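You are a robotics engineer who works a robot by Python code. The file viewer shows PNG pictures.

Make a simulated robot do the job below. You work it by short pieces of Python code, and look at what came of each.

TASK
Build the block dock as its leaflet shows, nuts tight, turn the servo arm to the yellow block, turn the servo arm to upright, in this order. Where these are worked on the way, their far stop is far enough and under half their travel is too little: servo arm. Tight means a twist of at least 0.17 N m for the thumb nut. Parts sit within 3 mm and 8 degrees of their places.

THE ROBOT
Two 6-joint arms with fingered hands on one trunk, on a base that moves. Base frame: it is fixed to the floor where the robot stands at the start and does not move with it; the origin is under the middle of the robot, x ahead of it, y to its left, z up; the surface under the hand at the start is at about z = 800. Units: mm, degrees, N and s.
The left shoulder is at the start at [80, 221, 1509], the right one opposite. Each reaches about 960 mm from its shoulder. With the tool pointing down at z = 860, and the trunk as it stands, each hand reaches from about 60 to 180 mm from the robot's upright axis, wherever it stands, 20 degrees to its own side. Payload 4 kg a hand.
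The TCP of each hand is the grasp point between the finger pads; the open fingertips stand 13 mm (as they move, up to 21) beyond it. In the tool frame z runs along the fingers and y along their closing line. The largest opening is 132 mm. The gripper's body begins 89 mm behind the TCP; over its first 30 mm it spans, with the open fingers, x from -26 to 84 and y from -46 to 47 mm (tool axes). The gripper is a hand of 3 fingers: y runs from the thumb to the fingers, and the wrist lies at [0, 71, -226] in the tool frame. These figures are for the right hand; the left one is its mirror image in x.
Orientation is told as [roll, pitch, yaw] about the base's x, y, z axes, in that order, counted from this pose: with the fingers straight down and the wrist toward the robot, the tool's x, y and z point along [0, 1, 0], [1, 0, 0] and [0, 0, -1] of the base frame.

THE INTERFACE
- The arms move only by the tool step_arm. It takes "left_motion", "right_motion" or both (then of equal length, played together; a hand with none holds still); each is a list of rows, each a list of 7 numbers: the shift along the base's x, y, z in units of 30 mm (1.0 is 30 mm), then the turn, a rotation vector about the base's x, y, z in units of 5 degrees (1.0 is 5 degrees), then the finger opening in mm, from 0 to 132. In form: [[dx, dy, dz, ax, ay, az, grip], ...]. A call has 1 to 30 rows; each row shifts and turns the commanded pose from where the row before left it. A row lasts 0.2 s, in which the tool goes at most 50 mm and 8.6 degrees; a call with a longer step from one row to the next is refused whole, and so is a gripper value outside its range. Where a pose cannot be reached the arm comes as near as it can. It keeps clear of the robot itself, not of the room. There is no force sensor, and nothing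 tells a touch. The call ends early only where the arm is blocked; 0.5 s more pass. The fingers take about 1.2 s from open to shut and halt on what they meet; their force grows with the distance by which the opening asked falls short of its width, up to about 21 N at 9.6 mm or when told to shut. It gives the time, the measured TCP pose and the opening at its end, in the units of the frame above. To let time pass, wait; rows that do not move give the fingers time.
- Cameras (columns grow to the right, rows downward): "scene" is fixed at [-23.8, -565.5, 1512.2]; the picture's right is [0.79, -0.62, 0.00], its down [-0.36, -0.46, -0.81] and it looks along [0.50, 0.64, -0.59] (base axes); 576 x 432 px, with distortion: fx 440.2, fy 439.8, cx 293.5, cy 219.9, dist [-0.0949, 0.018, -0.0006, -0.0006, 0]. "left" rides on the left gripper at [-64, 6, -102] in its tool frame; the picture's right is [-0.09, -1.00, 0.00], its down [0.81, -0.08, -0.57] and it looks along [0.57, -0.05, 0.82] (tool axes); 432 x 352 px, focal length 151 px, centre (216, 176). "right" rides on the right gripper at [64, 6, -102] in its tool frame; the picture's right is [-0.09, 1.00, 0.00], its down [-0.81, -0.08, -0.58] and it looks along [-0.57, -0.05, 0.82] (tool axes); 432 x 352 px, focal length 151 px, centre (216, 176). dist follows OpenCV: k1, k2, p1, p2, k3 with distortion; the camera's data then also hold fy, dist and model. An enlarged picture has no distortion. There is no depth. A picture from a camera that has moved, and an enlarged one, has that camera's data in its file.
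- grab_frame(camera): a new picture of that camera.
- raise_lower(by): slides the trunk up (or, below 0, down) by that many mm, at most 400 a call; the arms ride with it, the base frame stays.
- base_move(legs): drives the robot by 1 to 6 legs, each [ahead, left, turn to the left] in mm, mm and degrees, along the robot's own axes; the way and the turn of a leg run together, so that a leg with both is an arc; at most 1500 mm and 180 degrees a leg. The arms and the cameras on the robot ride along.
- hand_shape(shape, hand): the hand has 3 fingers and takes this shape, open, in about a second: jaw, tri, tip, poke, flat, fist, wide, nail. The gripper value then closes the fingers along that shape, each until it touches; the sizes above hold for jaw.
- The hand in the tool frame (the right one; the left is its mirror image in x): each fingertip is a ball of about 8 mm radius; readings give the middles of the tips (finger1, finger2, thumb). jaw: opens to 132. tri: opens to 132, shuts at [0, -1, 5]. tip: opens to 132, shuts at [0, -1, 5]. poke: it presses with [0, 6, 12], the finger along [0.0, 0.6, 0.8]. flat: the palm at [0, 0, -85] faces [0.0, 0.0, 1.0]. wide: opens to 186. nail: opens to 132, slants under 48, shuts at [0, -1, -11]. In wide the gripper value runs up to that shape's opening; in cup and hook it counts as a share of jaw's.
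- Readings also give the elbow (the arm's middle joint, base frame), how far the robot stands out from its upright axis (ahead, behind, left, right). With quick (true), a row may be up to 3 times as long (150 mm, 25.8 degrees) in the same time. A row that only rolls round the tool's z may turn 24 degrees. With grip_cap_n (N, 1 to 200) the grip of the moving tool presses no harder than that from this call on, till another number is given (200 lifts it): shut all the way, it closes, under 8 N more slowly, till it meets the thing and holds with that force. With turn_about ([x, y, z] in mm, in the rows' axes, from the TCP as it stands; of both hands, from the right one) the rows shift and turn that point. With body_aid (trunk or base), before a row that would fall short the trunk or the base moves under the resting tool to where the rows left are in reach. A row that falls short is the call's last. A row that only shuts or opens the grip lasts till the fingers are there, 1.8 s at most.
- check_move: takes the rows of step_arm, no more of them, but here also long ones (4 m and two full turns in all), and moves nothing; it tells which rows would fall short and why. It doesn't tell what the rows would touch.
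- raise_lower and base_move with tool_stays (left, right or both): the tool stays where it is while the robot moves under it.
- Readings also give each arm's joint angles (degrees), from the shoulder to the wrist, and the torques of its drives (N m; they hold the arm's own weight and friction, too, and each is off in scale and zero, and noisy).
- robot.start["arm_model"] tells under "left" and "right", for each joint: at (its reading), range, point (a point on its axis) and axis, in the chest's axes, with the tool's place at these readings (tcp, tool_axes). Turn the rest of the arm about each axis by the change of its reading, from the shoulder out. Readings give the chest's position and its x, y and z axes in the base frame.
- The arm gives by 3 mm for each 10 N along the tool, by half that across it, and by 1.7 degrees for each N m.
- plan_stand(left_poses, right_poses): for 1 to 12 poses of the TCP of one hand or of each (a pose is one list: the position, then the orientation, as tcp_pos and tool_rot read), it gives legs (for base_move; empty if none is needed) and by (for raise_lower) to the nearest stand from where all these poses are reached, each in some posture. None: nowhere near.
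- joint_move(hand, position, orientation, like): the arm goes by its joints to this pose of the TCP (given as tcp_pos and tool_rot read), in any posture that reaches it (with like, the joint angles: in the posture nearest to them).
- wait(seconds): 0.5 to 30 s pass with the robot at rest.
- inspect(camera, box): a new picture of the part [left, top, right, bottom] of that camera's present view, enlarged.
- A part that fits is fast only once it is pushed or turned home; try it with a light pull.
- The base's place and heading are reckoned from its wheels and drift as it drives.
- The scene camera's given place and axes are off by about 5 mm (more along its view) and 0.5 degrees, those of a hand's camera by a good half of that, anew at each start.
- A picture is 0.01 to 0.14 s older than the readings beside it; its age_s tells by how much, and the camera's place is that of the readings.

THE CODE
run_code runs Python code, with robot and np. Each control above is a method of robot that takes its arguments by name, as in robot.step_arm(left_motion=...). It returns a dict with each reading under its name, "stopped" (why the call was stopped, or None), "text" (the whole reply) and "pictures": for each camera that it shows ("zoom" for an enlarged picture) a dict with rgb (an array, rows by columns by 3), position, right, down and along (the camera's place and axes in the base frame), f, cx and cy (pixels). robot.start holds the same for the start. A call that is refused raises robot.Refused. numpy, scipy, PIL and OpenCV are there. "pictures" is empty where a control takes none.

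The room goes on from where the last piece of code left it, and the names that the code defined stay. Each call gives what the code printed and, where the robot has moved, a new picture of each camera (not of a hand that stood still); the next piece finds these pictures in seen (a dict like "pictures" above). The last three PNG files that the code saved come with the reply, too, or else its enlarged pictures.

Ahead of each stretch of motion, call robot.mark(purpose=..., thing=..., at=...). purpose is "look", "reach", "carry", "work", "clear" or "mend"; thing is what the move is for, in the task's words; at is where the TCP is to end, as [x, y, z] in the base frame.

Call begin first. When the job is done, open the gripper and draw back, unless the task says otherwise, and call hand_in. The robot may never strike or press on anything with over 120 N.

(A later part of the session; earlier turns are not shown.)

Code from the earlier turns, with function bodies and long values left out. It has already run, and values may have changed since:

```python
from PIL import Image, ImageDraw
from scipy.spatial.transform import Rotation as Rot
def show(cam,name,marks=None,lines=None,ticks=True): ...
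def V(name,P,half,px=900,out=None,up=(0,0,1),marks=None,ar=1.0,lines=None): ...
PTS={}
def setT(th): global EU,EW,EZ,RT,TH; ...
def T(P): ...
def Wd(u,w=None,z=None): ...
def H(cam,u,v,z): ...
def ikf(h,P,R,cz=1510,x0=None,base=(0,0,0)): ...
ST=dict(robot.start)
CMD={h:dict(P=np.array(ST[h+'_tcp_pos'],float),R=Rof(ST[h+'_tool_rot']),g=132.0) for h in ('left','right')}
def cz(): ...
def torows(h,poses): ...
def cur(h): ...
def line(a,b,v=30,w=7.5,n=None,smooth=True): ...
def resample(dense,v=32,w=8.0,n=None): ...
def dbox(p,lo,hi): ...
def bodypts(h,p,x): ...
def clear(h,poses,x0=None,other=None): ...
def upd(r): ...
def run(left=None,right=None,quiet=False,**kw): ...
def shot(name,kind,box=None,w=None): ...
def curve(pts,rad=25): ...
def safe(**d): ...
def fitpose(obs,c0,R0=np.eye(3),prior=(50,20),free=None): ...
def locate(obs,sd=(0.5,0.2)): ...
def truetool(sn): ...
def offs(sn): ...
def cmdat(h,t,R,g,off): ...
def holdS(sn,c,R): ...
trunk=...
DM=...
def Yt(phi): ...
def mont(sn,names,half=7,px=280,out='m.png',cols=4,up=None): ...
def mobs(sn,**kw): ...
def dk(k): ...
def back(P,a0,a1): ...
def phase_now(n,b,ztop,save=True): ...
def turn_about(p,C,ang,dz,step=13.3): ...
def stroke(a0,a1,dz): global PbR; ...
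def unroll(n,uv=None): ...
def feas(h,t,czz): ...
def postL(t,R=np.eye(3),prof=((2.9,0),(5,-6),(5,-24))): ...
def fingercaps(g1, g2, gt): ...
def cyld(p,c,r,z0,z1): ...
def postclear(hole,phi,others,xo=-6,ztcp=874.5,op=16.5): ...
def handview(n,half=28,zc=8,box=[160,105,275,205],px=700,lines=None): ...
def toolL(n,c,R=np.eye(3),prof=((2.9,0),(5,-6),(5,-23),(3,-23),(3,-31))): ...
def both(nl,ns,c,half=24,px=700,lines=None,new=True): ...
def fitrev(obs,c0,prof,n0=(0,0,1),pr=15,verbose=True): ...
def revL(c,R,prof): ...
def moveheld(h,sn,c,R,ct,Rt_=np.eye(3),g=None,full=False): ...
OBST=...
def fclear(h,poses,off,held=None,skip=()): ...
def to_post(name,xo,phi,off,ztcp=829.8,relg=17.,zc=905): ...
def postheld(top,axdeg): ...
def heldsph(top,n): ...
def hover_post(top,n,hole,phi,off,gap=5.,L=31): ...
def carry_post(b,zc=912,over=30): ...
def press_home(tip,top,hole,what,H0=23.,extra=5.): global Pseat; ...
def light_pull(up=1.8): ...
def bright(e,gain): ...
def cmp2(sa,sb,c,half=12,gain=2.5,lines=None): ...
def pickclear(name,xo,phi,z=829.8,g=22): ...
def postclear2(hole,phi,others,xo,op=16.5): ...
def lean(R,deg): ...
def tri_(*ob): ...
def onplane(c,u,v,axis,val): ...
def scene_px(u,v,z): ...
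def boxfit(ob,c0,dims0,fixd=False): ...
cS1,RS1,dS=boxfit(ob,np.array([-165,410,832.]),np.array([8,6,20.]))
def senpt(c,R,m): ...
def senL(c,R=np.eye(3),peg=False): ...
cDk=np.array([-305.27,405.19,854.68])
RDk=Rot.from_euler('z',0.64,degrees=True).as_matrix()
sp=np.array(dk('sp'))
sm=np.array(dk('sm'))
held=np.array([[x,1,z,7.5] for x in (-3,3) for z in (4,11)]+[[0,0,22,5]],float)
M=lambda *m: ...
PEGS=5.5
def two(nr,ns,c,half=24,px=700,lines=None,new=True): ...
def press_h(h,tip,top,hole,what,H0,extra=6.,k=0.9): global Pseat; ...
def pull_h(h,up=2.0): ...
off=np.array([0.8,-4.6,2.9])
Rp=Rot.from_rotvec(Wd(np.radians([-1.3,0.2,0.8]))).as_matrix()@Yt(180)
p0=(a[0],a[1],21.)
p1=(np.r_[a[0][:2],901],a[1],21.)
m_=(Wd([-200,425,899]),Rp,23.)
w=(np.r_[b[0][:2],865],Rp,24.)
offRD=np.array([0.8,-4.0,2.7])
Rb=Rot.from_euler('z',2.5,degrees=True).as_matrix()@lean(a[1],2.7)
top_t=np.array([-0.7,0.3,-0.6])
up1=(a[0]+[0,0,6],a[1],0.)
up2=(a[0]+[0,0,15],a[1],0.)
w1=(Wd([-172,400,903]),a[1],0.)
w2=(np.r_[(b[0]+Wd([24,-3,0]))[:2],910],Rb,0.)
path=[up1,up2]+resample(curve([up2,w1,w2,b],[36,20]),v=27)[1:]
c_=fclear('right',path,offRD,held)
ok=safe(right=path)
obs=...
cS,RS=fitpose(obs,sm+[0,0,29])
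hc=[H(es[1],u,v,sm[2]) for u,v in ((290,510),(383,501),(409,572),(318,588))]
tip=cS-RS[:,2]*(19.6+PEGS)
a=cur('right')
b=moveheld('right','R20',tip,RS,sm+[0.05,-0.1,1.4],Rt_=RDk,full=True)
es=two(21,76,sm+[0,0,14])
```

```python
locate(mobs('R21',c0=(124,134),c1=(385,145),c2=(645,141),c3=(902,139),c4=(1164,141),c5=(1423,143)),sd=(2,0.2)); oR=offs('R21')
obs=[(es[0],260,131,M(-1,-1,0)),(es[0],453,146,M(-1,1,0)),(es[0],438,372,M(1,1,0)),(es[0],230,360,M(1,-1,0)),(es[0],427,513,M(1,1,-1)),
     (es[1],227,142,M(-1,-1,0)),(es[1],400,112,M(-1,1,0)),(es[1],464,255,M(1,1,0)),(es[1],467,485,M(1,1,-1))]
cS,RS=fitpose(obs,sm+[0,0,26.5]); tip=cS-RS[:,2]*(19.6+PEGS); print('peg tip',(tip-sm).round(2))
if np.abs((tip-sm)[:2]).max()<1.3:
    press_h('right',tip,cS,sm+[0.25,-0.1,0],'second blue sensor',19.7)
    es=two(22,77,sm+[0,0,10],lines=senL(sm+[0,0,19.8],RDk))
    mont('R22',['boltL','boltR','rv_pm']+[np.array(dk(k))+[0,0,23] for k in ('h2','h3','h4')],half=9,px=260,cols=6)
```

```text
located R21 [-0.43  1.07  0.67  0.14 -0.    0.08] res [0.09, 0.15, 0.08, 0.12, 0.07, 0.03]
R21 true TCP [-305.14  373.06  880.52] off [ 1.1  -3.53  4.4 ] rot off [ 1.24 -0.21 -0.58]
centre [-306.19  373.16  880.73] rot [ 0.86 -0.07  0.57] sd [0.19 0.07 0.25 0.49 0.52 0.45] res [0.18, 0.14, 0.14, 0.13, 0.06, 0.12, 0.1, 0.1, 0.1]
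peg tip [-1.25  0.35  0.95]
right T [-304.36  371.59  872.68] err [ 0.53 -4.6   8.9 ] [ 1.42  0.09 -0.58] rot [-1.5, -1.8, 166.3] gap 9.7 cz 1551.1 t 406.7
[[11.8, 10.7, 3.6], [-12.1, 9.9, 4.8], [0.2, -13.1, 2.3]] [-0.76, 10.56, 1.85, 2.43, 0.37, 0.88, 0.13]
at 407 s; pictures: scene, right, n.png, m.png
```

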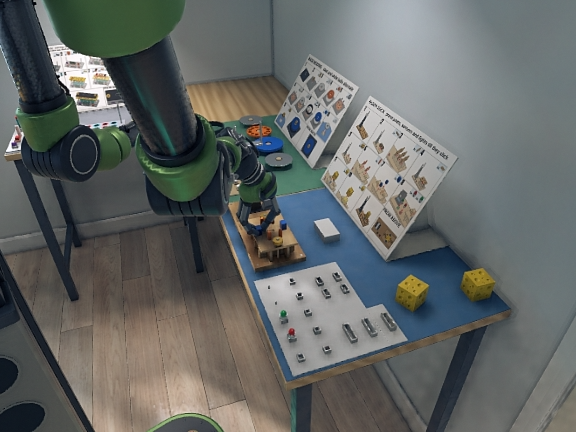

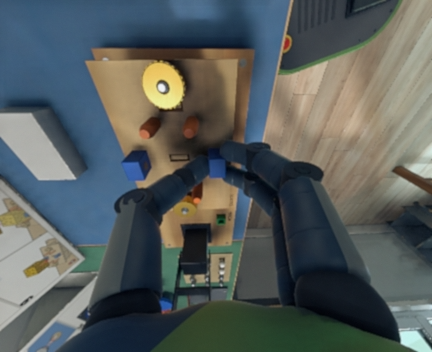

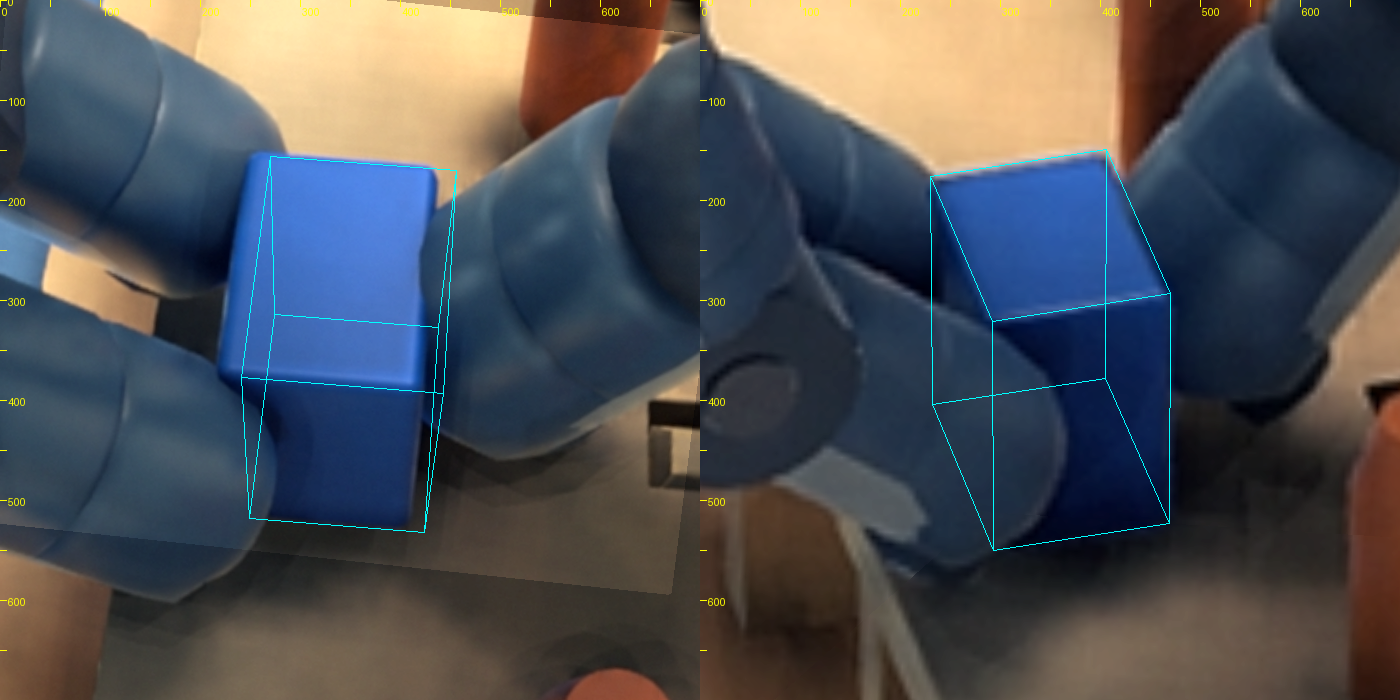

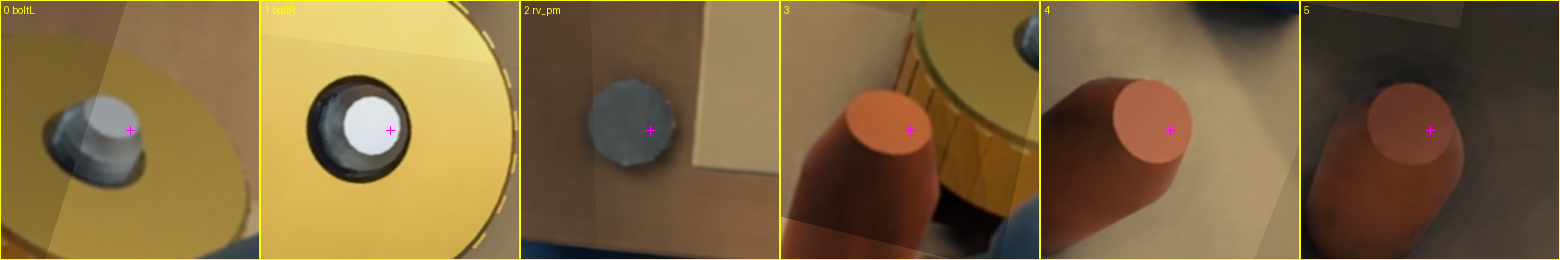

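```python
pull_h('right',1.8)
shot('S78','scene',[235,190,320,280]); cmp2('S77','S78',sm+[0,0,12],half=16,gain=2.0,lines=senL(sm+[0,0,19.8],RDk))
shot('S79','scene',[265,300,315,350],w=50)
LG=np.array([-61.3,355.4,820.]); LR=np.array([-9.4,355.4,820.])
VL=[V('S79',Wd(LG),22,500,None),V('L93',Wd(LG),22,500,None),V('L69',Wd(LG),22,500,None),V('S79',Wd(LR),22,500,None),V('L69',Wd(LR),22,500,None),V('L84',Wd(LG),22,500,None)]
im=Image.new('RGB',(1500,1000))
for i,x in enumerate(VL): im.paste(show(bright(x,1.2),None),(500*(i%3),500*(i//3)))
im.save('p.png')
```

```text
right T [-303.56  371.89  873.79] err [ 1.34 -4.3   2.22] [ 1.24 -0.09 -0.51] rot [-1.4, -1.9, 166.3] gap 9.9 cz 1550.9 t 407.6
[[11.8, 10.7, 3.6], [-12.1, 9.9, 4.8], [0.2, -13.1, 2.3]] [-1.19, 14.85, 1.8, 8.52, -0.23, 0.37, -0.04]
at 408 s; pictures: scene, n.png, p.png
```

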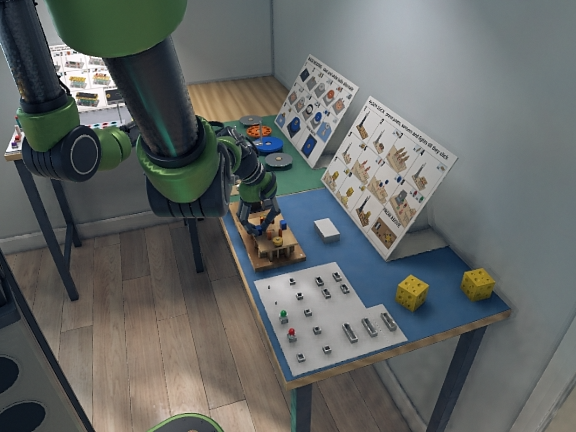

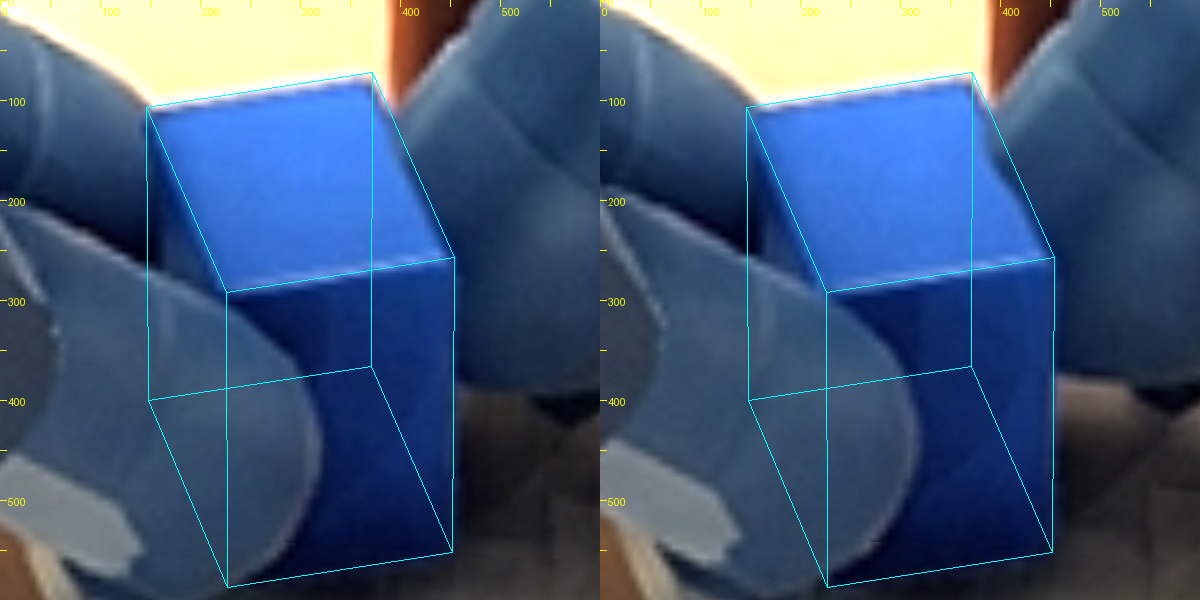

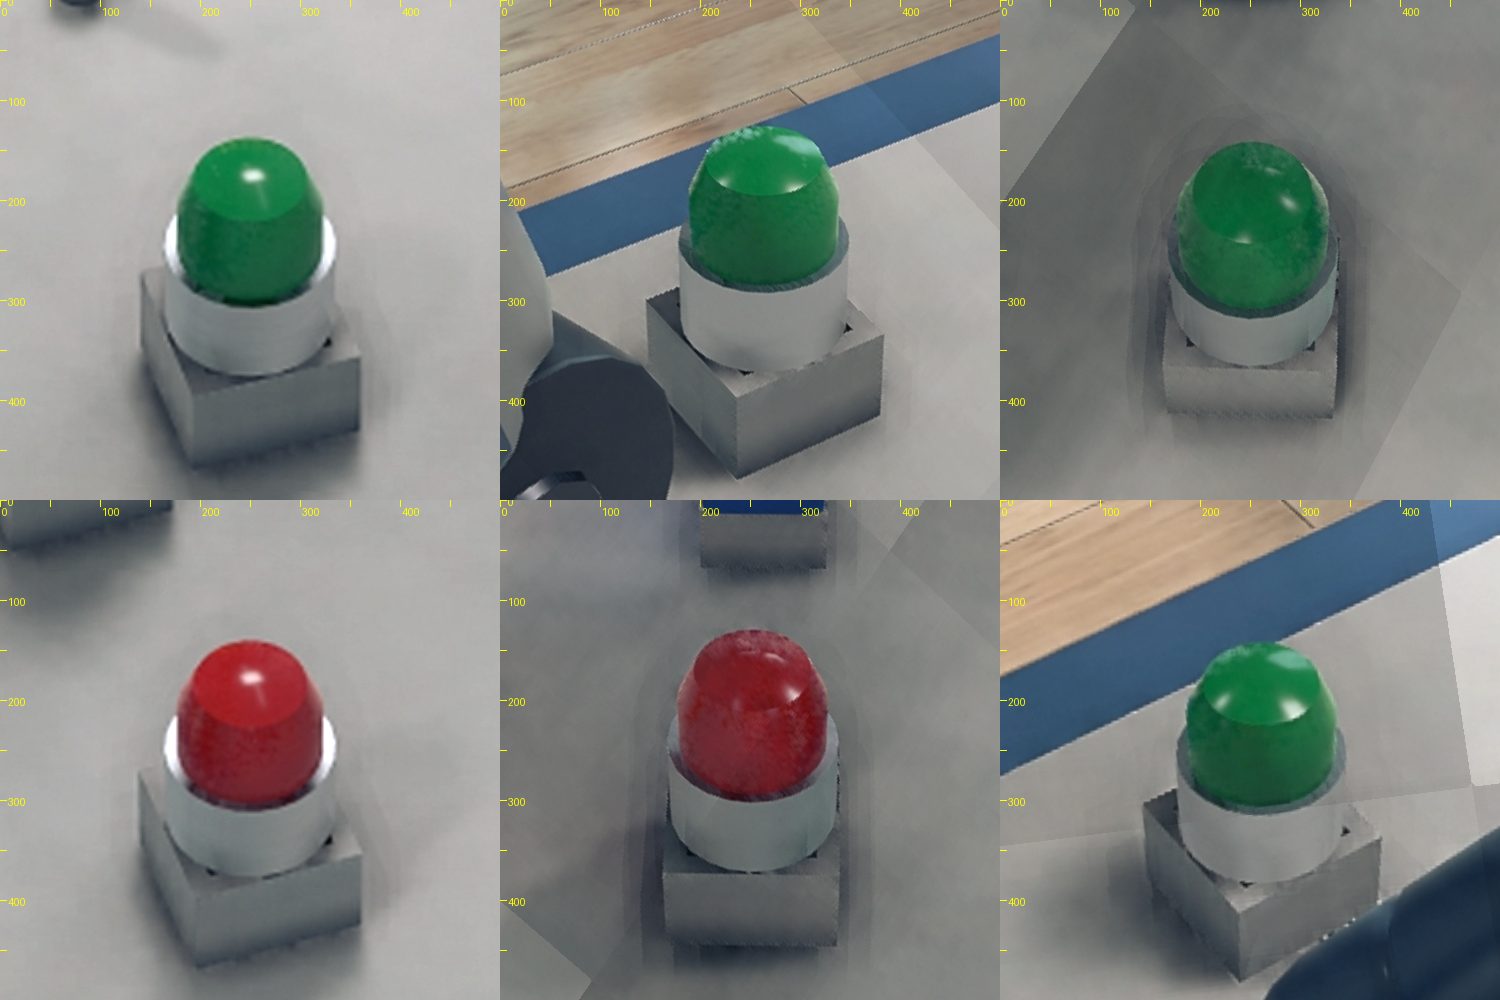

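```python
print(DM)
LIGHT=np.array([(0,0.5),(0.6,2.9),(2,5),(5.5,6.4),(11.5,6.4),(11.51,7.5),(20,7.5)])
gT=tri_((VL[0],250,245),(VL[2],254,248)); 
for nm,c in (('green',VL[0]),('red',VL[3])): print(nm,H(c,250,245 if nm=='green' else 247,820).round(1))
L=revL(np.array([-61.3,355.4,831.5]),np.eye(3),LIGHT[2:])+revL(np.array([-9.4,355.4,831.5]),np.eye(3),LIGHT[2:])
VL=[V('S79',Wd(LG),14,500,None),V('L49',Wd(LG),14,500,None),V('L69',Wd(LG),14,500,None),V('S79',Wd(LR),14,500,None),V('L49',Wd(LR),14,500,None,up=Wd([0,1,0])),V('L69',Wd(LR),14,500,None)]
im=Image.new('RGB',(1500,1000))
for i,x in enumerate(VL): im.paste(show(bright(x,1.2),None,lines=L),(500*(i%3),500*(i//3)))
im.save('p.png')
im=Image.new('RGB',(1500,500)); VK=[V('L73',PTS['sockG'],13,500,None),V('L101',PTS['sockG'],13,500,None),V('S52',PTS['sockG'],13,500,None)]
for i,x in enumerate(VK): im.paste(show(bright(x,1.3),None),(500*i,0))
im.save('n.png')
```

```text
{'mm': (-68, -46, 0), 'pm': (68, -46, 0), 'mp': (-68, 46, 0), 'pp': (68, 46, 0), 'bL': (-54, 0, 0), 'bR': (54, 0, 0), 'h1': (-30.2, 14, 0), 'h2': (-30.2, -14, 0), 'h3': (30.2, 14, 0), 'h4': (30.2, -14, 0), 'sm': (0, -32, 0), 'sp': (0, 32, 0)}
[-61.37 355.23 820.58] [0.19, 0.19]
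green [-61.9 355.6 820. ]
red [ -9.7 355.5 820. ]
at 408 s; pictures: p.png, n.png
```

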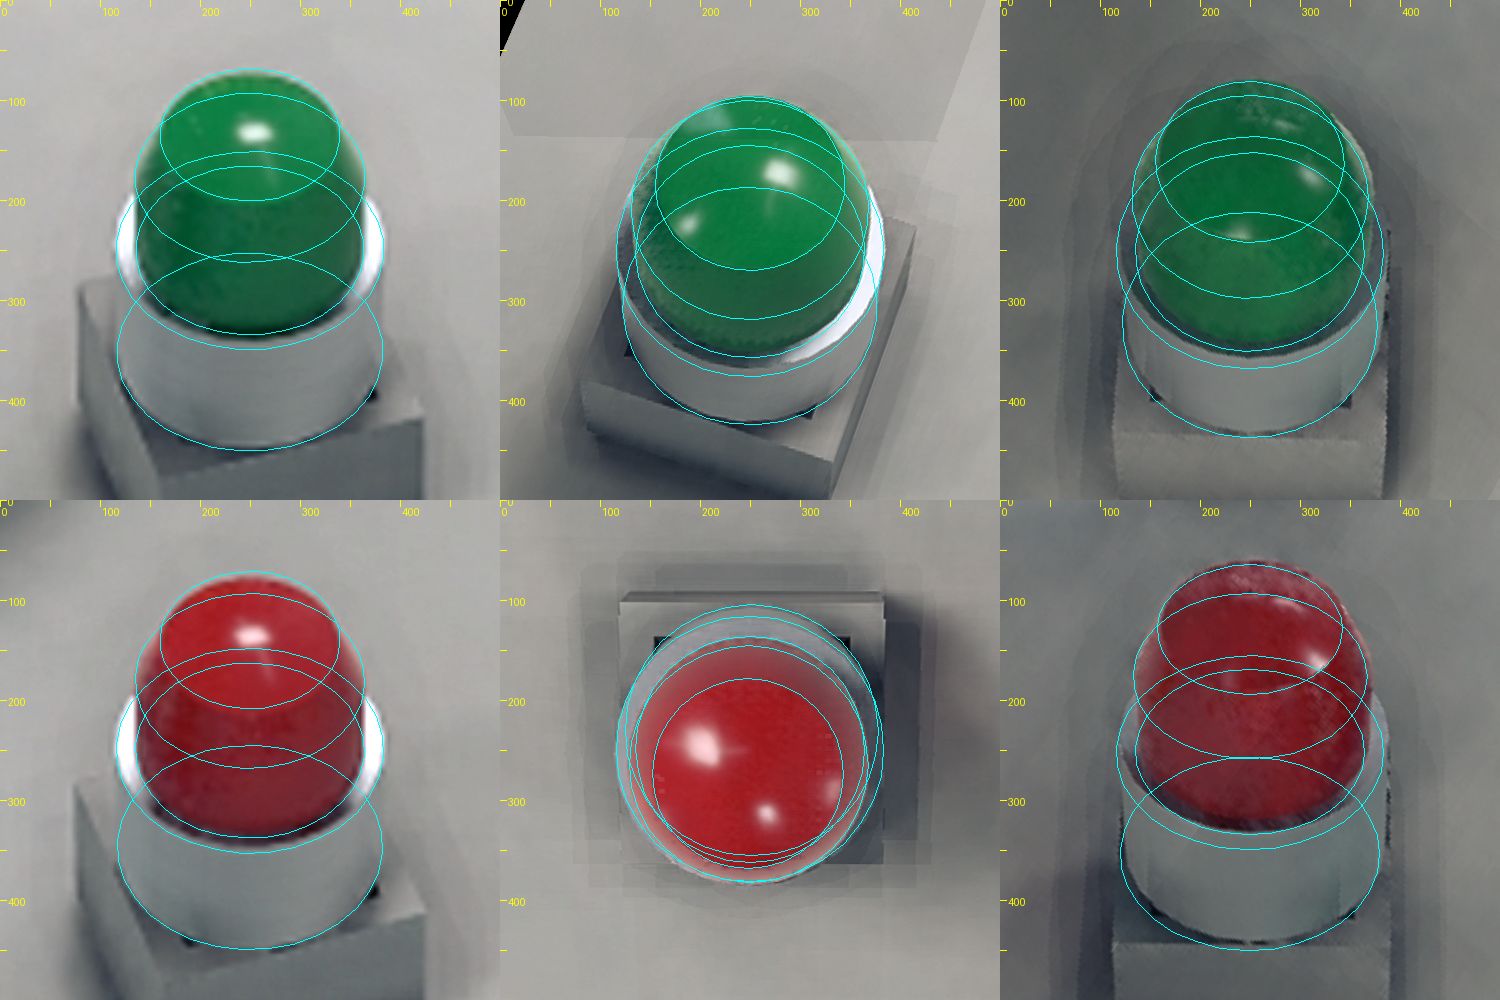

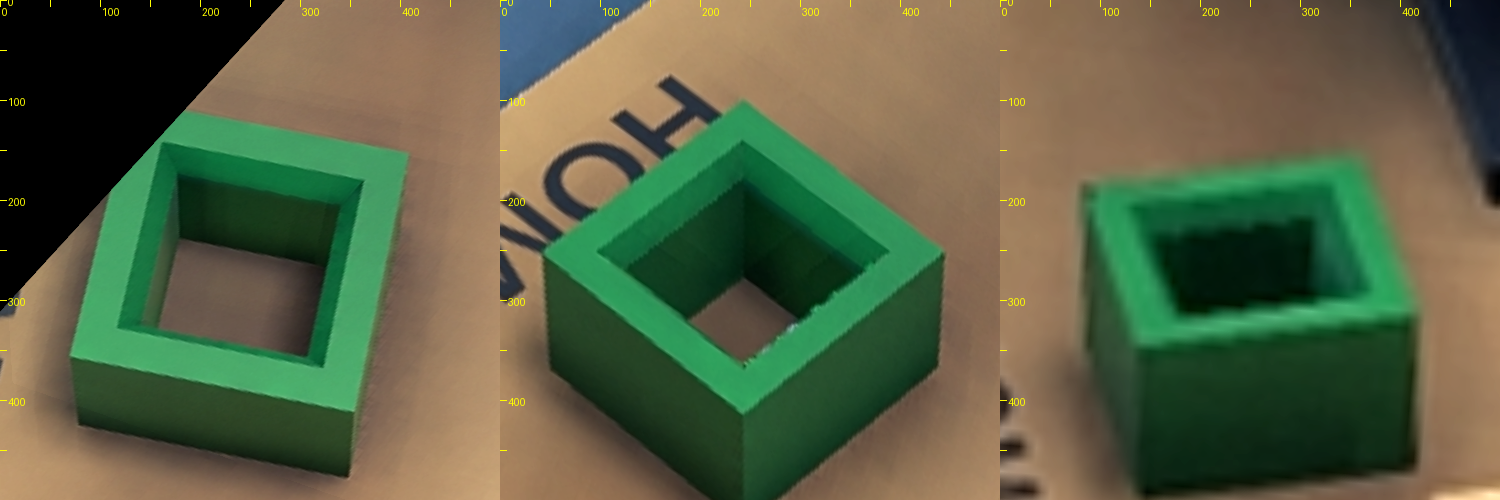

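```python
sG=T(PTS['sockG']); sR=T(PTS['sockR']); cLG=np.array([-61.4,355.3,831.5]); cLR=np.array([-9.5,355.3,831.5])
BOX={'deck':([-373.8,358.3,848.5],[-236,452,854.8]),'ribs':([-372,362,812],[-238,448,849]),'sbase':([-513,379,812],[-455,431,816]),'house':([-504,386,812],[-464,425,872]),
     'brack':([-498,381,846],[-469,430,962]),'upper':([-496,386,960],[-472,425,1006]),'fork':([-494,366,1003],[-474,444,1075]),'plate':([-540,340,790],[-215,465,812.8])}
def handsph(g,h='left'):
    y=max(g/2+8,8); c=fingercaps(y,y,y+0.5); out=[c]
    for x,s in ((-12,1),(12,1),(0,-1)): out.append(np.array([[x,s*(y+40+(36-y-40)*t),-43.5-50*t,11.5] for t in np.linspace(0,1,5)]))
    out.append(np.array([[0,yy,zz,28] for yy in (-19,0,19) for zz in (-112,-135)]+[[0,18,-160,36],[0,40,-185,38],[0,71,-226,55]]))
    sx=-1 if h=='left' else 1; out.append(np.array([[sx*66,6,-110,20],[sx*42,6,-118,16]]))
    return np.vstack(out)
def hclear(h,P,R,g,skip=(),detail=False):
    s=handsph(g,h); q=s[:,:3]@(RT.T@R).T+P; res={}
    for k,(c,r,z0,z1) in OBST.items():
        if k not in skip: res[k]=(cyld(q,c,r,z0,z1)-s[:,3]).min()
    for k,(lo,hi) in BOX.items():
        if k not in skip: res[k]=(dbox(q,lo,hi)-s[:,3]).min()
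    k=min(res,key=res.get); return (round(float(res[k]),1),k) if not detail else {k:round(float(v)) for k,v in res.items() if v<30}
def roll_y(R,deg):
    """tilt so that the tool's top goes toward -x"""
    return Rot.from_rotvec(R[:,1]*np.radians(deg)).as_matrix()@R
print((-roll_y(Yt(0),10)[:,2]@Yt(0)[:,0]).round(2))
OBST['S_sm']=(sm,10.6,855,874.6)
for phi in (-50,-40,-35,-30,-20,-10):
    print('green',phi,[hclear('left',sG+[0,0,16],lean(roll_y(Yt(phi),t),3),24,skip=('plate',)) for t in (0,5,8,12)])
OBST['green']=(sG,7.5,812,842.5)
for phi in (-150,-145,-140,-135,-130,-120,-10,0,10,20,30):
    print('red',phi,hclear('left',sR+[0,0,16],lean(Yt(phi),3),24,skip=('plate',),detail=True))
del OBST['green']
```

```text
-0.17
green -50 [(4.4, 'brack'), (11.7, 'deck'), (10.7, 'deck'), (9.2, 'deck')]
green -40 [(4.1, 'fork'), (15.1, 'fork'), (13.5, 'nutL'), (11.5, 'nutL')]
green -35 [(3.5, 'fork'), (15.0, 'fork'), (15.1, 'nutL'), (12.6, 'nutL')]
green -30 [(2.8, 'fork'), (14.9, 'fork'), (15.1, 'house'), (14.7, 'nutL')]
green -20 [(-1.0, 'fork'), (11.1, 'house'), (11.0, 'house'), (10.8, 'house')]
green -10 [(-11.0, 'fork'), (7.2, 'house'), (7.0, 'house'), (6.8, 'house')]
red -150 {'green': 17, 'deck': 8, 'ribs': 6, 'house': 20, 'brack': 25, 'upper': 29}
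red -145 {'green': 15, 'deck': 6, 'ribs': 4, 'sbase': 29, 'house': 16, 'brack': 20, 'upper': 27}
red -140 {'green': 13, 'deck': 4, 'ribs': 2, 'sbase': 27, 'house': 12, 'brack': 16, 'upper': 26}
red -135 {'green': 10, 'deck': 3, 'ribs': 0, 'sbase': 25, 'house': 8, 'brack': 12, 'upper': 24}
red -130 {'green': 8, 'deck': 0, 'ribs': -2, 'sbase': 24, 'house': 5, 'brack': 8, 'upper': 23}
red -120 {'nutL': 30, 'P_h2': 30, 'S_sm': 29, 'green': 2, 'deck': -5, 'ribs': -7, 'sbase': 21, 'house': -1, 'brack': 2, 'upper': 21}
red -10 {'nutL': 0, 'bL': 10, 'P_h1': 28, 'green': 22, 'deck': -2, 'ribs': 1, 'fork': 28}
red 0 {'nutL': 8, 'bL': 18, 'green': 18, 'deck': 5, 'ribs': 7, 'fork': 17}
red 10 {'nutL': 16, 'bL': 25, 'green': 14, 'deck': 13, 'ribs': 13, 'upper': 30, 'fork': 7}
red 20 {'nutL': 24, 'green': 9, 'deck': 19, 'ribs': 17, 'house': 22, 'brack': 25, 'upper': 25, 'fork': -3}
red 30 {'green': 6, 'deck': 18, 'ribs': 18, 'sbase': 27, 'house': 15, 'brack': 17, 'upper': 19, 'fork': -12}
at 408 s; pictures: none, as the robot has not moved
```

```python
OBST['green']=(sG,7.5,812,842.5)
for phi in (-150,-145,-140,5,10,15,20):
    for t in (0,4):
        R=lean(roll_y(Yt(phi),t),3); x,e=ikf('left',Wd(sR+[0,0,16]),R,1551); x2,e2_=ikf('left',Wd(sR+[0,0,34]),R,1551)
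        print(phi,t,hclear('left',sR+[0,0,16],R,22,skip=('plate',)),x[4:].round(0),x2[4:].round(0))
del OBST['green']
for nm,c,phi,t in (('g',cLG,-35,6),('r',cLR,12,4),('r',cLR,-145,0)):
    R=roll_y(Yt(phi),t); print(nm,ikf('left',Wd(c-[0,0,4]),R,1551)[0].round(0),ikf('left',Wd(c+[0,0,14]),R,1551)[0].round(0),hclear('left',c-[0,0,4],R,26,skip=('l'+nm,)))
```

```text
-150 0 (5.7, 'ribs') [ -41. -171.] [ -45. -172.]
-150 4 (5.4, 'ribs') [ -41. -176.] [ -44. -176.]
-145 0 (3.9, 'ribs') [ -42. -163.] [ -45. -164.]
-145 4 (3.6, 'ribs') [ -41. -168.] [ -44. -168.]
-140 0 (2.1, 'ribs') [ -44. -155.] [ -47. -156.]
-140 4 (1.9, 'ribs') [ -42. -159.] [ -45. -160.]
5 0 (9.1, 'deck') [-109.  -18.] [-113.  -19.]
5 4 (8.0, 'deck') [-109.  -15.] [-113.  -15.]
10 0 (7.0, 'fork') [-110.  -13.] [-114.  -14.]
10 4 (11.8, 'deck') [-110.  -10.] [-113.  -11.]
15 0 (2.0, 'fork') [-110.   -9.] [-114.   -9.]
15 4 (10.9, 'green') [-110.   -6.] [-114.   -6.]
20 0 (-2.9, 'fork') [-111.   -4.] [-114.   -5.]
20 4 (9.0, 'green') [-110.   -1.] [-114.   -2.]
g [ -49.   18.   52.   -8. -109.   -2.] [ -49.   16.   58.   -8. -113.   -3.] (10.7, 'lr')
r [ -47.   23.   45.   22. -101.   39.] [ -47.   21.   51.   23. -105.   41.] (21.8, 'lg')
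r [-61.   6.  68. -42. -70. -89.] [-61.   5.  73. -41. -72. -92.] (22.3, 'lg')
at 408 s; pictures: none, as the robot has not moved
```

```python
for nm,c,phi,t in (('g',cLG,-35,6),('r',cLR,12,4),('sg',sG+[0,0,20],-35,6),('sr',sR+[0,0,20],12,4)):
    R=roll_y(Yt(phi),t); print(nm,ikf('left',Wd(c-[0,0,4]),R,1584)[0].round(0),ikf('left',Wd(c+[0,0,14]),R,1584)[0].round(0))
a=cur('right'); p0=(a[0],a[1],21.)
print(fclear('right',[p0,(a[0]+[0,0,33],a[1],21.)],np.array([1,-4,3.5]),skip=('S_sm',)))
robot.mark(purpose='clear',thing='second blue sensor',at=(a[0]+[0,0,33]).round(0).tolist())
run(right=[p0],quiet=True)
trunk(32)
shot('R23','right'); shot('S80','scene',[235,190,320,280])
show(V('S80',Wd(cDk+[0,0,8]),55,1000,None,ar=0.8),'n.png',lines=senL(sm+[0,0,19.8],RDk)[:2]+senL(sp+[0,0,19.8],RDk)[:2])
```

```text
g [ -49.   23.   38.   -8. -100.   -1.] [ -49.   20.   46.   -8. -106.   -2.]
r [-47.  30.  25.  22. -90.  35.] [-47.  25.  38.  22. -97.  37.]
sg [  1.  14.  53. -35. -89. -45.] [  1.  12.  59. -35. -93. -48.]
sr [   2.   22.   42.   -9. -103.   -7.] [   2.   19.   49.   -9. -108.   -7.]
finger clearance (8.3, 'S_sp', 0)
8.3
left T [-511.86  215.83  902.97] err [-1.86  0.83 -0.03] [-0.12 -0.1  -0.62] rot [-0.2, -20.0, -57.6] gap 0.0 cz 1581.7 t 410.0
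right T [-304.62  372.24  907.36] err [ 0.27 -3.95  3.78] [ 1.37 -0.03 -0.63] rot [-1.6, -2.0, 166.4] gap 20.8 cz 1581.7 t 410.0
at 410 s; pictures: scene, right, left, n.png
```

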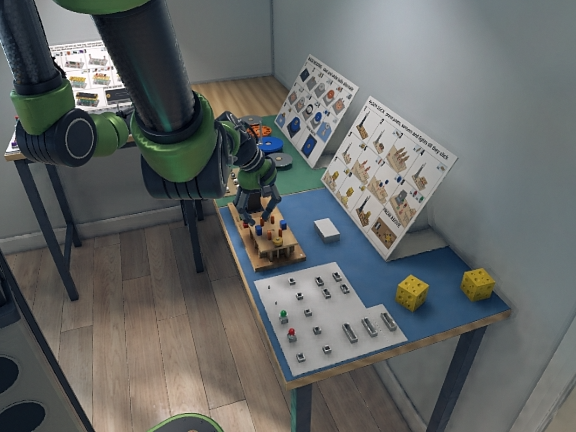

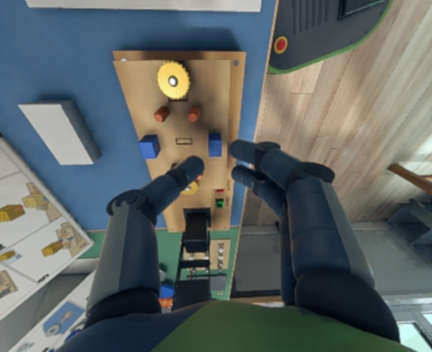

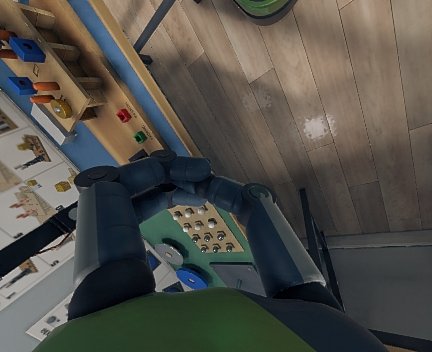

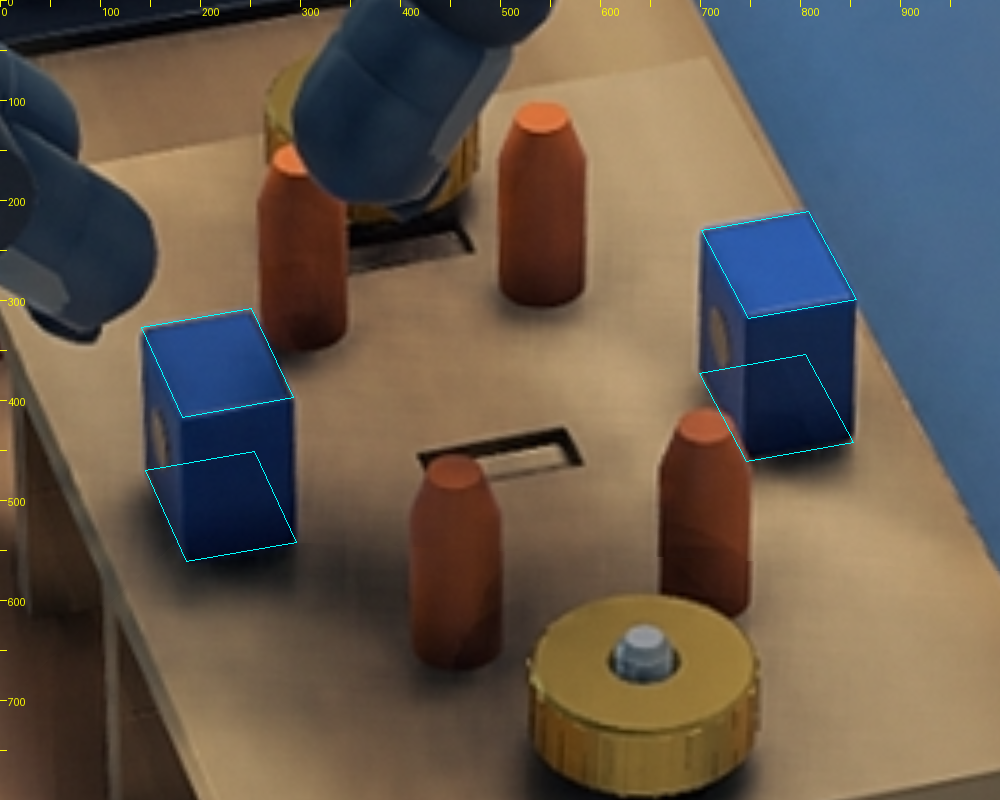

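```python
OBST['lg']=(cLG,7.5,800,831.5); OBST['lr']=(cLR,7.5,800,831.5)
ar=cur('right'); br=(Wd([175,615,950]),Yt(190),80.)
pr=resample(curve([ar,(Wd([-150,440,925]),Yt(184),40.),br],[100]),n=22)
al=cur('left'); al=(al[0],al[1],132.); RG=roll_y(Yt(-35),6); offL=np.array([-0.3,-1.0,0.0])
bl=cmdat('left',cLG+[0,0,-3.8+24]-T(RG@np.array([0,1.0,4.0]))-[0,0,4],lean(RG,4),30,offL)
pl=resample(curve([al,(Wd([-300,260,900]),lean(Yt(-37),20),70.),(Wd([-110,335,880]),lean(RG,12),34.),bl],[90,35]),n=22)
xr=clear('right',pr); xl=clear('left',pl,other=(pr,xr)); print(np.array(xl)[:,4].round(0)); print(np.array([T(p[0]) for p in pl]).round(0)[-8:])
print(min(hclear('left',T(p[0]),p[1],p[2]) for p in pl), min(hclear('right',T(p[0]),p[1],p[2]) for p in pr))
print(safe(right=pr))
```

```text
right 22 rows {'servo': 121, 'leaf': 177, 'low': 891, 'arm': 121} end q [  20.    3.   88.    9.  -52. -194.] BAD [(16, [4.0, -3.0, 93.0, -6.0, -50.0, -171.0], np.float64(0.0)), (17, [8.0, -2.0, 93.0, -2.0, -50.0, -177.0], np.float64(0.0)), (18, [12.0, -1.0, 92.0, 2.0, -51.0, -183.0], np.float64(0.0))]
left 22 rows {'servo': 75, 'leaf': 255, 'low': 837, 'arm': 114} end q [ -49.   15.   56.   -8. -106.   -2.]  []
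[ -85.  -86.  -87.  -88.  -89.  -90.  -92.  -93.  -94.  -96.  -97.  -99. -101. -102. -104. -105. -106. -107. -108. -108. -107. -106.]
[[-189.  304.  888.]
 [-167.  312.  886.]
 [-145.  321.  884.]
 [-124.  330.  880.]
 [-103.  338.  874.]
 [ -83.  346.  864.]
 [ -68.  352.  856.]
 [ -61.  355.  852.]]
(12.9, 'lg') (17.1, 'P_h3')
right hand would fall short: row 18, 19, 20, 21, 22 (row 18: joint 6 at its end (1 is at the shoulder); short by 15.0 mm and 1.0 degrees; another posture of the arm reaches the last pose; with body_aid the robot looks for a place from which the rows are in reach)
right fingertips at the last pose, as now bent (base frame): [[500.0, -375.0, 949.0], [503.0, -351.0, 948.0], [539.0, -369.0, 950.0]]
False
at 410 s; pictures: scene
```

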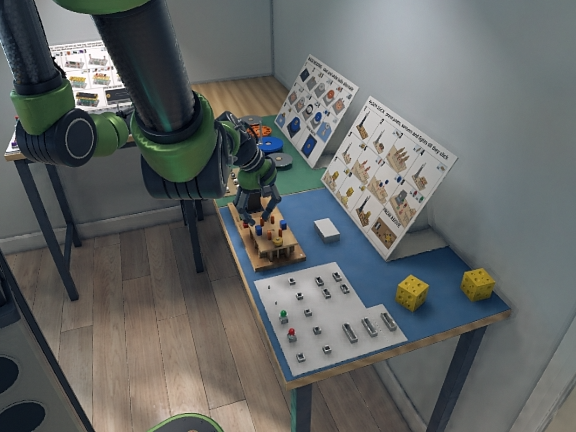

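```python
br=(Wd([165,615,950]),Yt(135),80.)
pr=resample(curve([ar,(Wd([-150,440,925]),Yt(170),40.),br],[100]),n=22)
xr=clear('right',pr); xl=clear('left',pl,other=(pr,xr)); print(clear.__name__)
B,r_=bodypts('right',pr[-1],xr[-1]); x,e_=ikf('left',Wd(cLR+[0,0,20]),Yt(12),cz()); O,orr=bodypts('left',(Wd(cLR+[0,0,20]),Yt(12),30),x); print('gap at red',(np.linalg.norm(B[:,None]-O[None],axis=-1)-r_[:,None]-orr[None]).min().round(0))
if safe(right=pr):
    robot.mark(purpose='reach',thing='green light',at=Wd(cLG-[0,0,4]).round(0).tolist())
    r=upd(robot.hand_shape(shape='jaw',hand='left')); CMD['left']['g']=132.; print(r['left_fingertips'])
    if safe(left=pl):
        run(left=pl,right=pr); print(ST['left_fingertips'])
        shot('L104','left'); shot('R24','right'); shot('S81','scene',[265,300,315,350],w=50)
        P,Rt=truetool('L104'); eL=V('L104',Wd(cLG-[0,0,8]),26,700,None,up=Rt[:,0]); show(eL,'p.png',lines=revL(cLG,np.eye(3),LIGHT[2:]))
```

```text
right 22 rows {'servo': 121, 'leaf': 183, 'low': 891, 'arm': 120} end q [  10.    7.   83.  -34.  -68. -119.]  []
left 22 rows {'servo': 75, 'leaf': 255, 'low': 837, 'arm': 79} end q [ -49.   15.   56.   -8. -106.   -2.]  []
clear
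gap at red 84.0
[[-12.2, 67.5, 7.4], [11.5, 71.3, 5.7], [-0.1, -68.1, 7.3]]
left hand would fall short: row 9, 10, 11, 12, 13, 14, 15, 16, 17, 18, 19, 20, 21, 22 (row 9: the arm would meet the other arm; short by 15.0 mm and 0.0 degrees; no clear posture reaches the last pose from here; it does with the base 71.0 mm ahead and -71.0 to the left; it does with the tool turned by [-5.0, -30.0, -1.0] degrees about the base axes; with body_aid the robot looks for a place from which the rows are in reach)
left fingertips at the last pose, as now bent (base frame): [[384.0, -120.0, 848.0], [406.0, -110.0, 851.0], [317.0, -2.0, 839.0]]
at 411 s; pictures: scene, left
```

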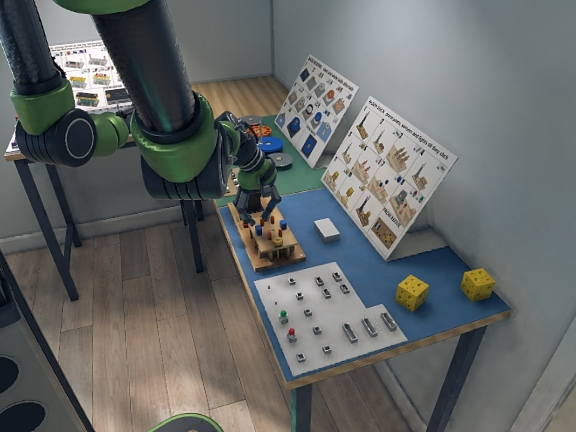

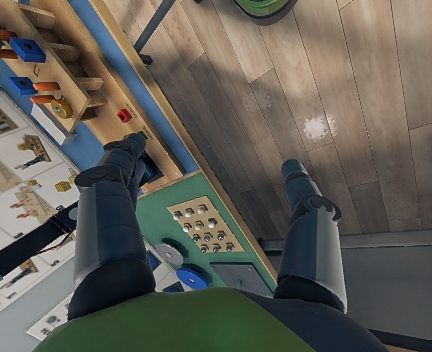

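```python
pl2=[al]*3+pl; pr2=pr+[pr[-1]]*3
t=robot.check_move(left_motion=torows('left',pl2),right_motion=torows('right',pr2))['text']; print(t)
if 'short' not in t:
    run(left=pl2,right=pr2); print(ST['left_fingertips'])
    shot('L104','left'); shot('R24','right'); shot('S81','scene',[265,300,315,350],w=50)
    P,Rt=truetool('L104'); eL=V('L104',Wd(cLG-[0,0,8]),26,700,None,up=Rt[:,0]); show(eL,'p.png',lines=revL(cLG,np.eye(3),LIGHT[2:]))
```

```text
every row is in reach
left fingertips at the last pose, as now bent (base frame): [[384.0, -120.0, 848.0], [406.0, -110.0, 851.0], [317.0, -2.0, 839.0]]
right fingertips at the last pose, as now bent (base frame): [[505.0, -345.0, 948.0], [526.0, -334.0, 948.0], [532.0, -374.0, 950.0]]
left T [-62.73 356.08 851.79] err [-1.4   0.84  0.11] [ 0.1  -0.21 -0.58] rot [5.9, -4.3, -55.0] gap 30.2 cz 1582.4 t 417.5
right T [165.22 610.62 952.75] err [ 0.22 -4.38  2.75] [ 0.55 -1.14 -0.21] rot [0.5, 1.2, 116.0] gap 79.7 cz 1582.4 t 417.5
[[-12.2, 22.5, 5.6], [11.4, 23.1, 4.4], [-0.5, -23.9, 3.9]]
at 417 s; pictures: scene, right, left, p.png
```

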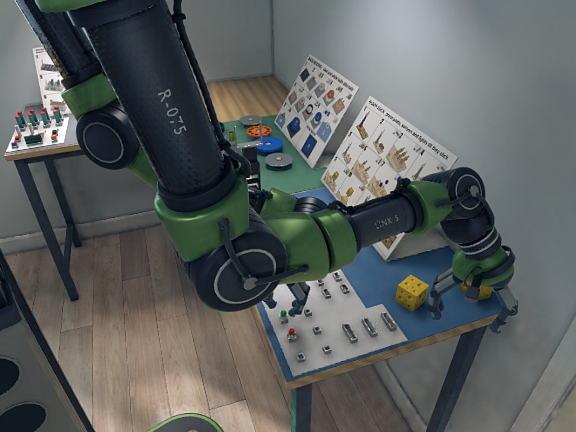

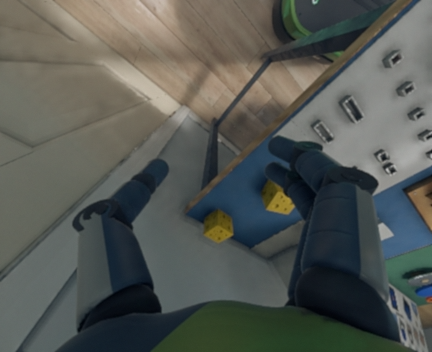

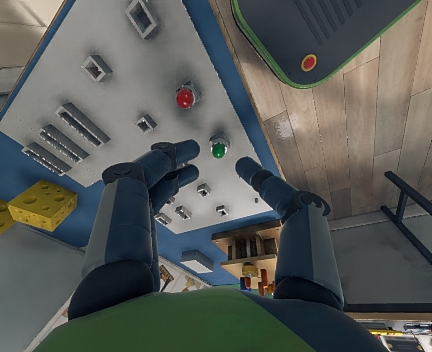

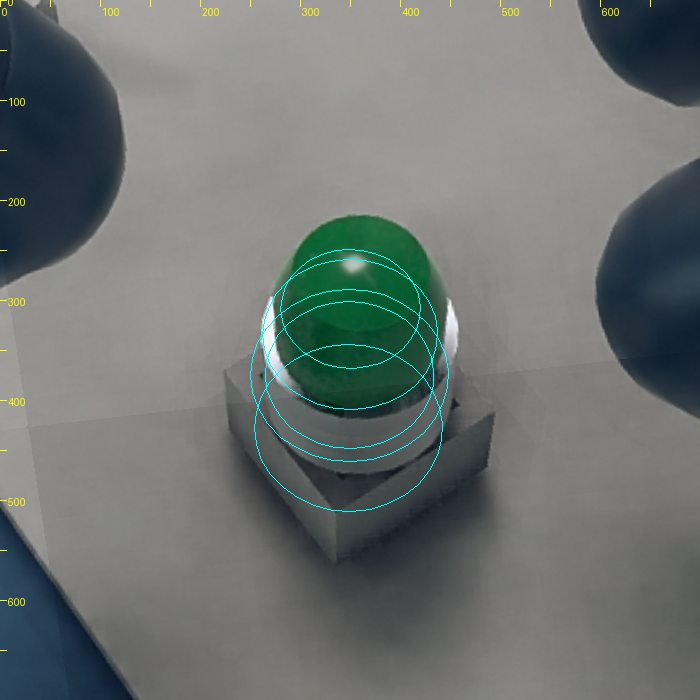

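```python
mont('L104',[cLG-[0,0,11.5],cLR-[0,0,11.5],'rv_pm','rv_pp'],half=13,px=340,cols=4)
```

```text
at 417 s; pictures: m.png
```

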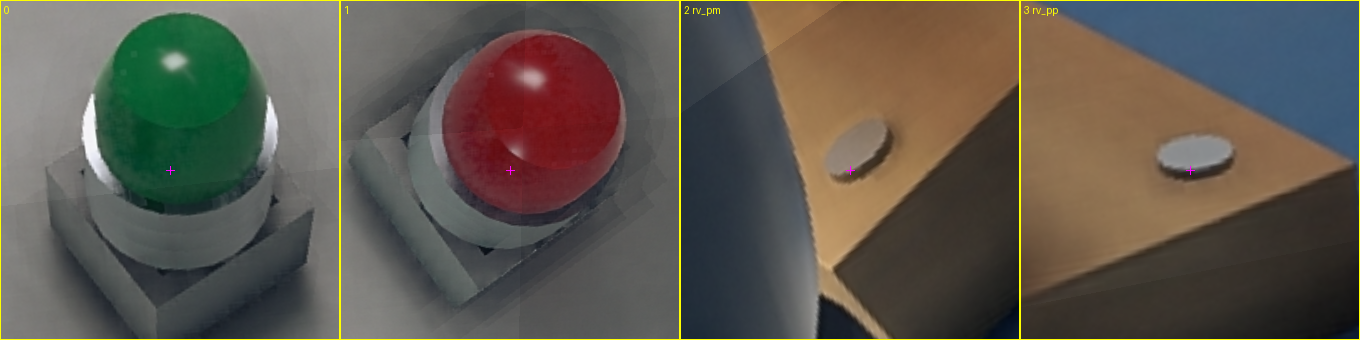

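```python
locate(mobs('L104',c0=(180,131),c1=(526,130),c2=(857,148),c3=(1195,155)),sd=(2,0.2)); oL=offs('L104')
P,Rt=truetool('L104'); a=cur('left')
Rg=lean(RG,1.5); dRw=Rg@Rt.T
tgt=Wd([cLG[0],cLG[1],822.9])-Rg@np.array([0,2.3,4.8])
b=(a[0]+tgt-P,dRw@a[1],26.); m_=(np.r_[b[0][:2],a[0][2]-9],b[1],27.)
path=[m_]+line(m_,b,n=3); print(safe(left=path),hclear('left',T(tgt),Rg,26,skip=('lg',)))
run(left=path); print(ST['left_fingertips'])
def lightview(n,Rp,lines=True):
    shot('L%d'%n,'left',[160,105,275,205]); P,Rt=truetool('L%d'%n); e=V('L%d'%n,P+Rt@[0,0,8],28,700,None,up=Rt[:,0])
    Rl=RT.T@Rt@Rp.T@RT; c=T(P+Rt@np.array([0,2.3,4.8]))+Rl[:,2]*(831.5-822.9)
    show(e,'p.png',lines=revL(c,Rl,LIGHT[[2,5,6]])); return e
e=lightview(105,Rg)
```

```text
located L104 [ 1.05 -3.33 -1.22 -0.27 -0.    0.23] res [0.11, 0.08, 0.06, 0.04]
L104 true TCP [-60.76 353.76 850.81] off [ 0.57 -1.48 -0.87] rot off [ 0.12  0.11 -0.73]
True (12.5, 'lr')
left T [-64.45 355.55 829.25] err [-1.49  1.04  0.77] [-0.08 -0.19 -0.71] rot [5.6, -1.6, -54.0] gap 25.2 cz 1582.4 t 418.8
[[-12.2, 21.0, 5.8], [12.4, 21.9, 5.8], [0.1, -22.0, 4.3]]
at 419 s; pictures: scene, left, p.png
```

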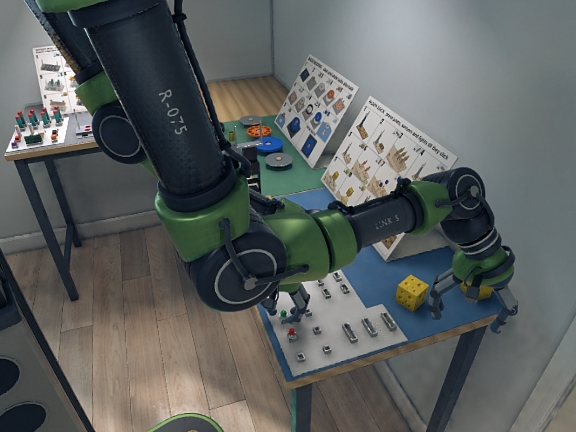

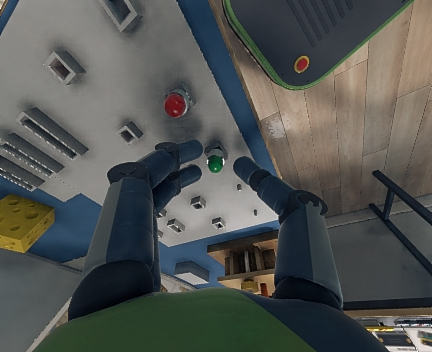

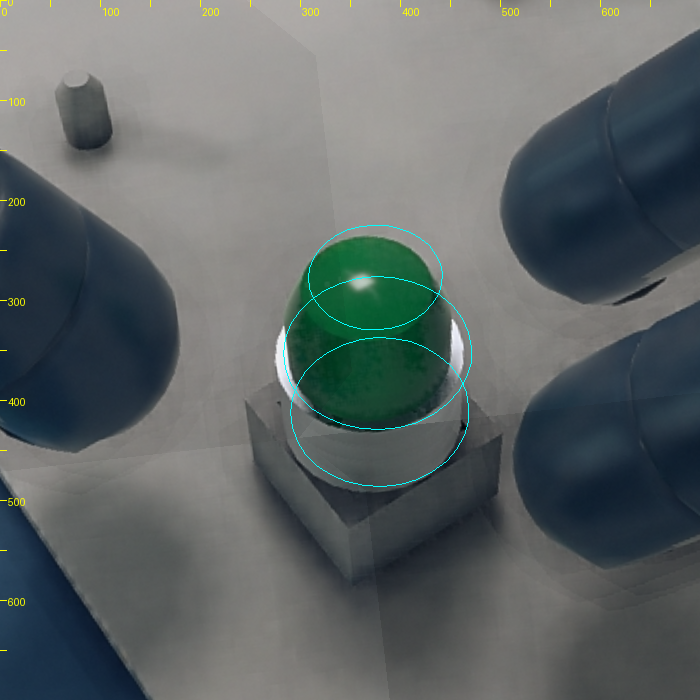

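```python
a=cur('left'); b=(a[0]-[0,0,1.0]+a[1]@np.array([0,-0.4,0]),a[1],26.)
run(left=[b,(b[0],b[1],0.),(b[0],b[1],0.)],grip_cap_n=12); print(ST['left_fingertips'])
e=lightview(106,Rg)
```

```text
left T [-63.91 353.95 826.76] err [-0.73 -0.23 -0.71] [-0.07 -0.28 -0.64] rot [5.6, -1.6, -54.1] gap 4.3 cz 1582.4 t 420.6
[[-11.9, 11.0, 5.0], [11.8, 8.8, 4.9], [0.3, -10.2, 4.4]]
at 421 s; pictures: scene, left, p.png
```

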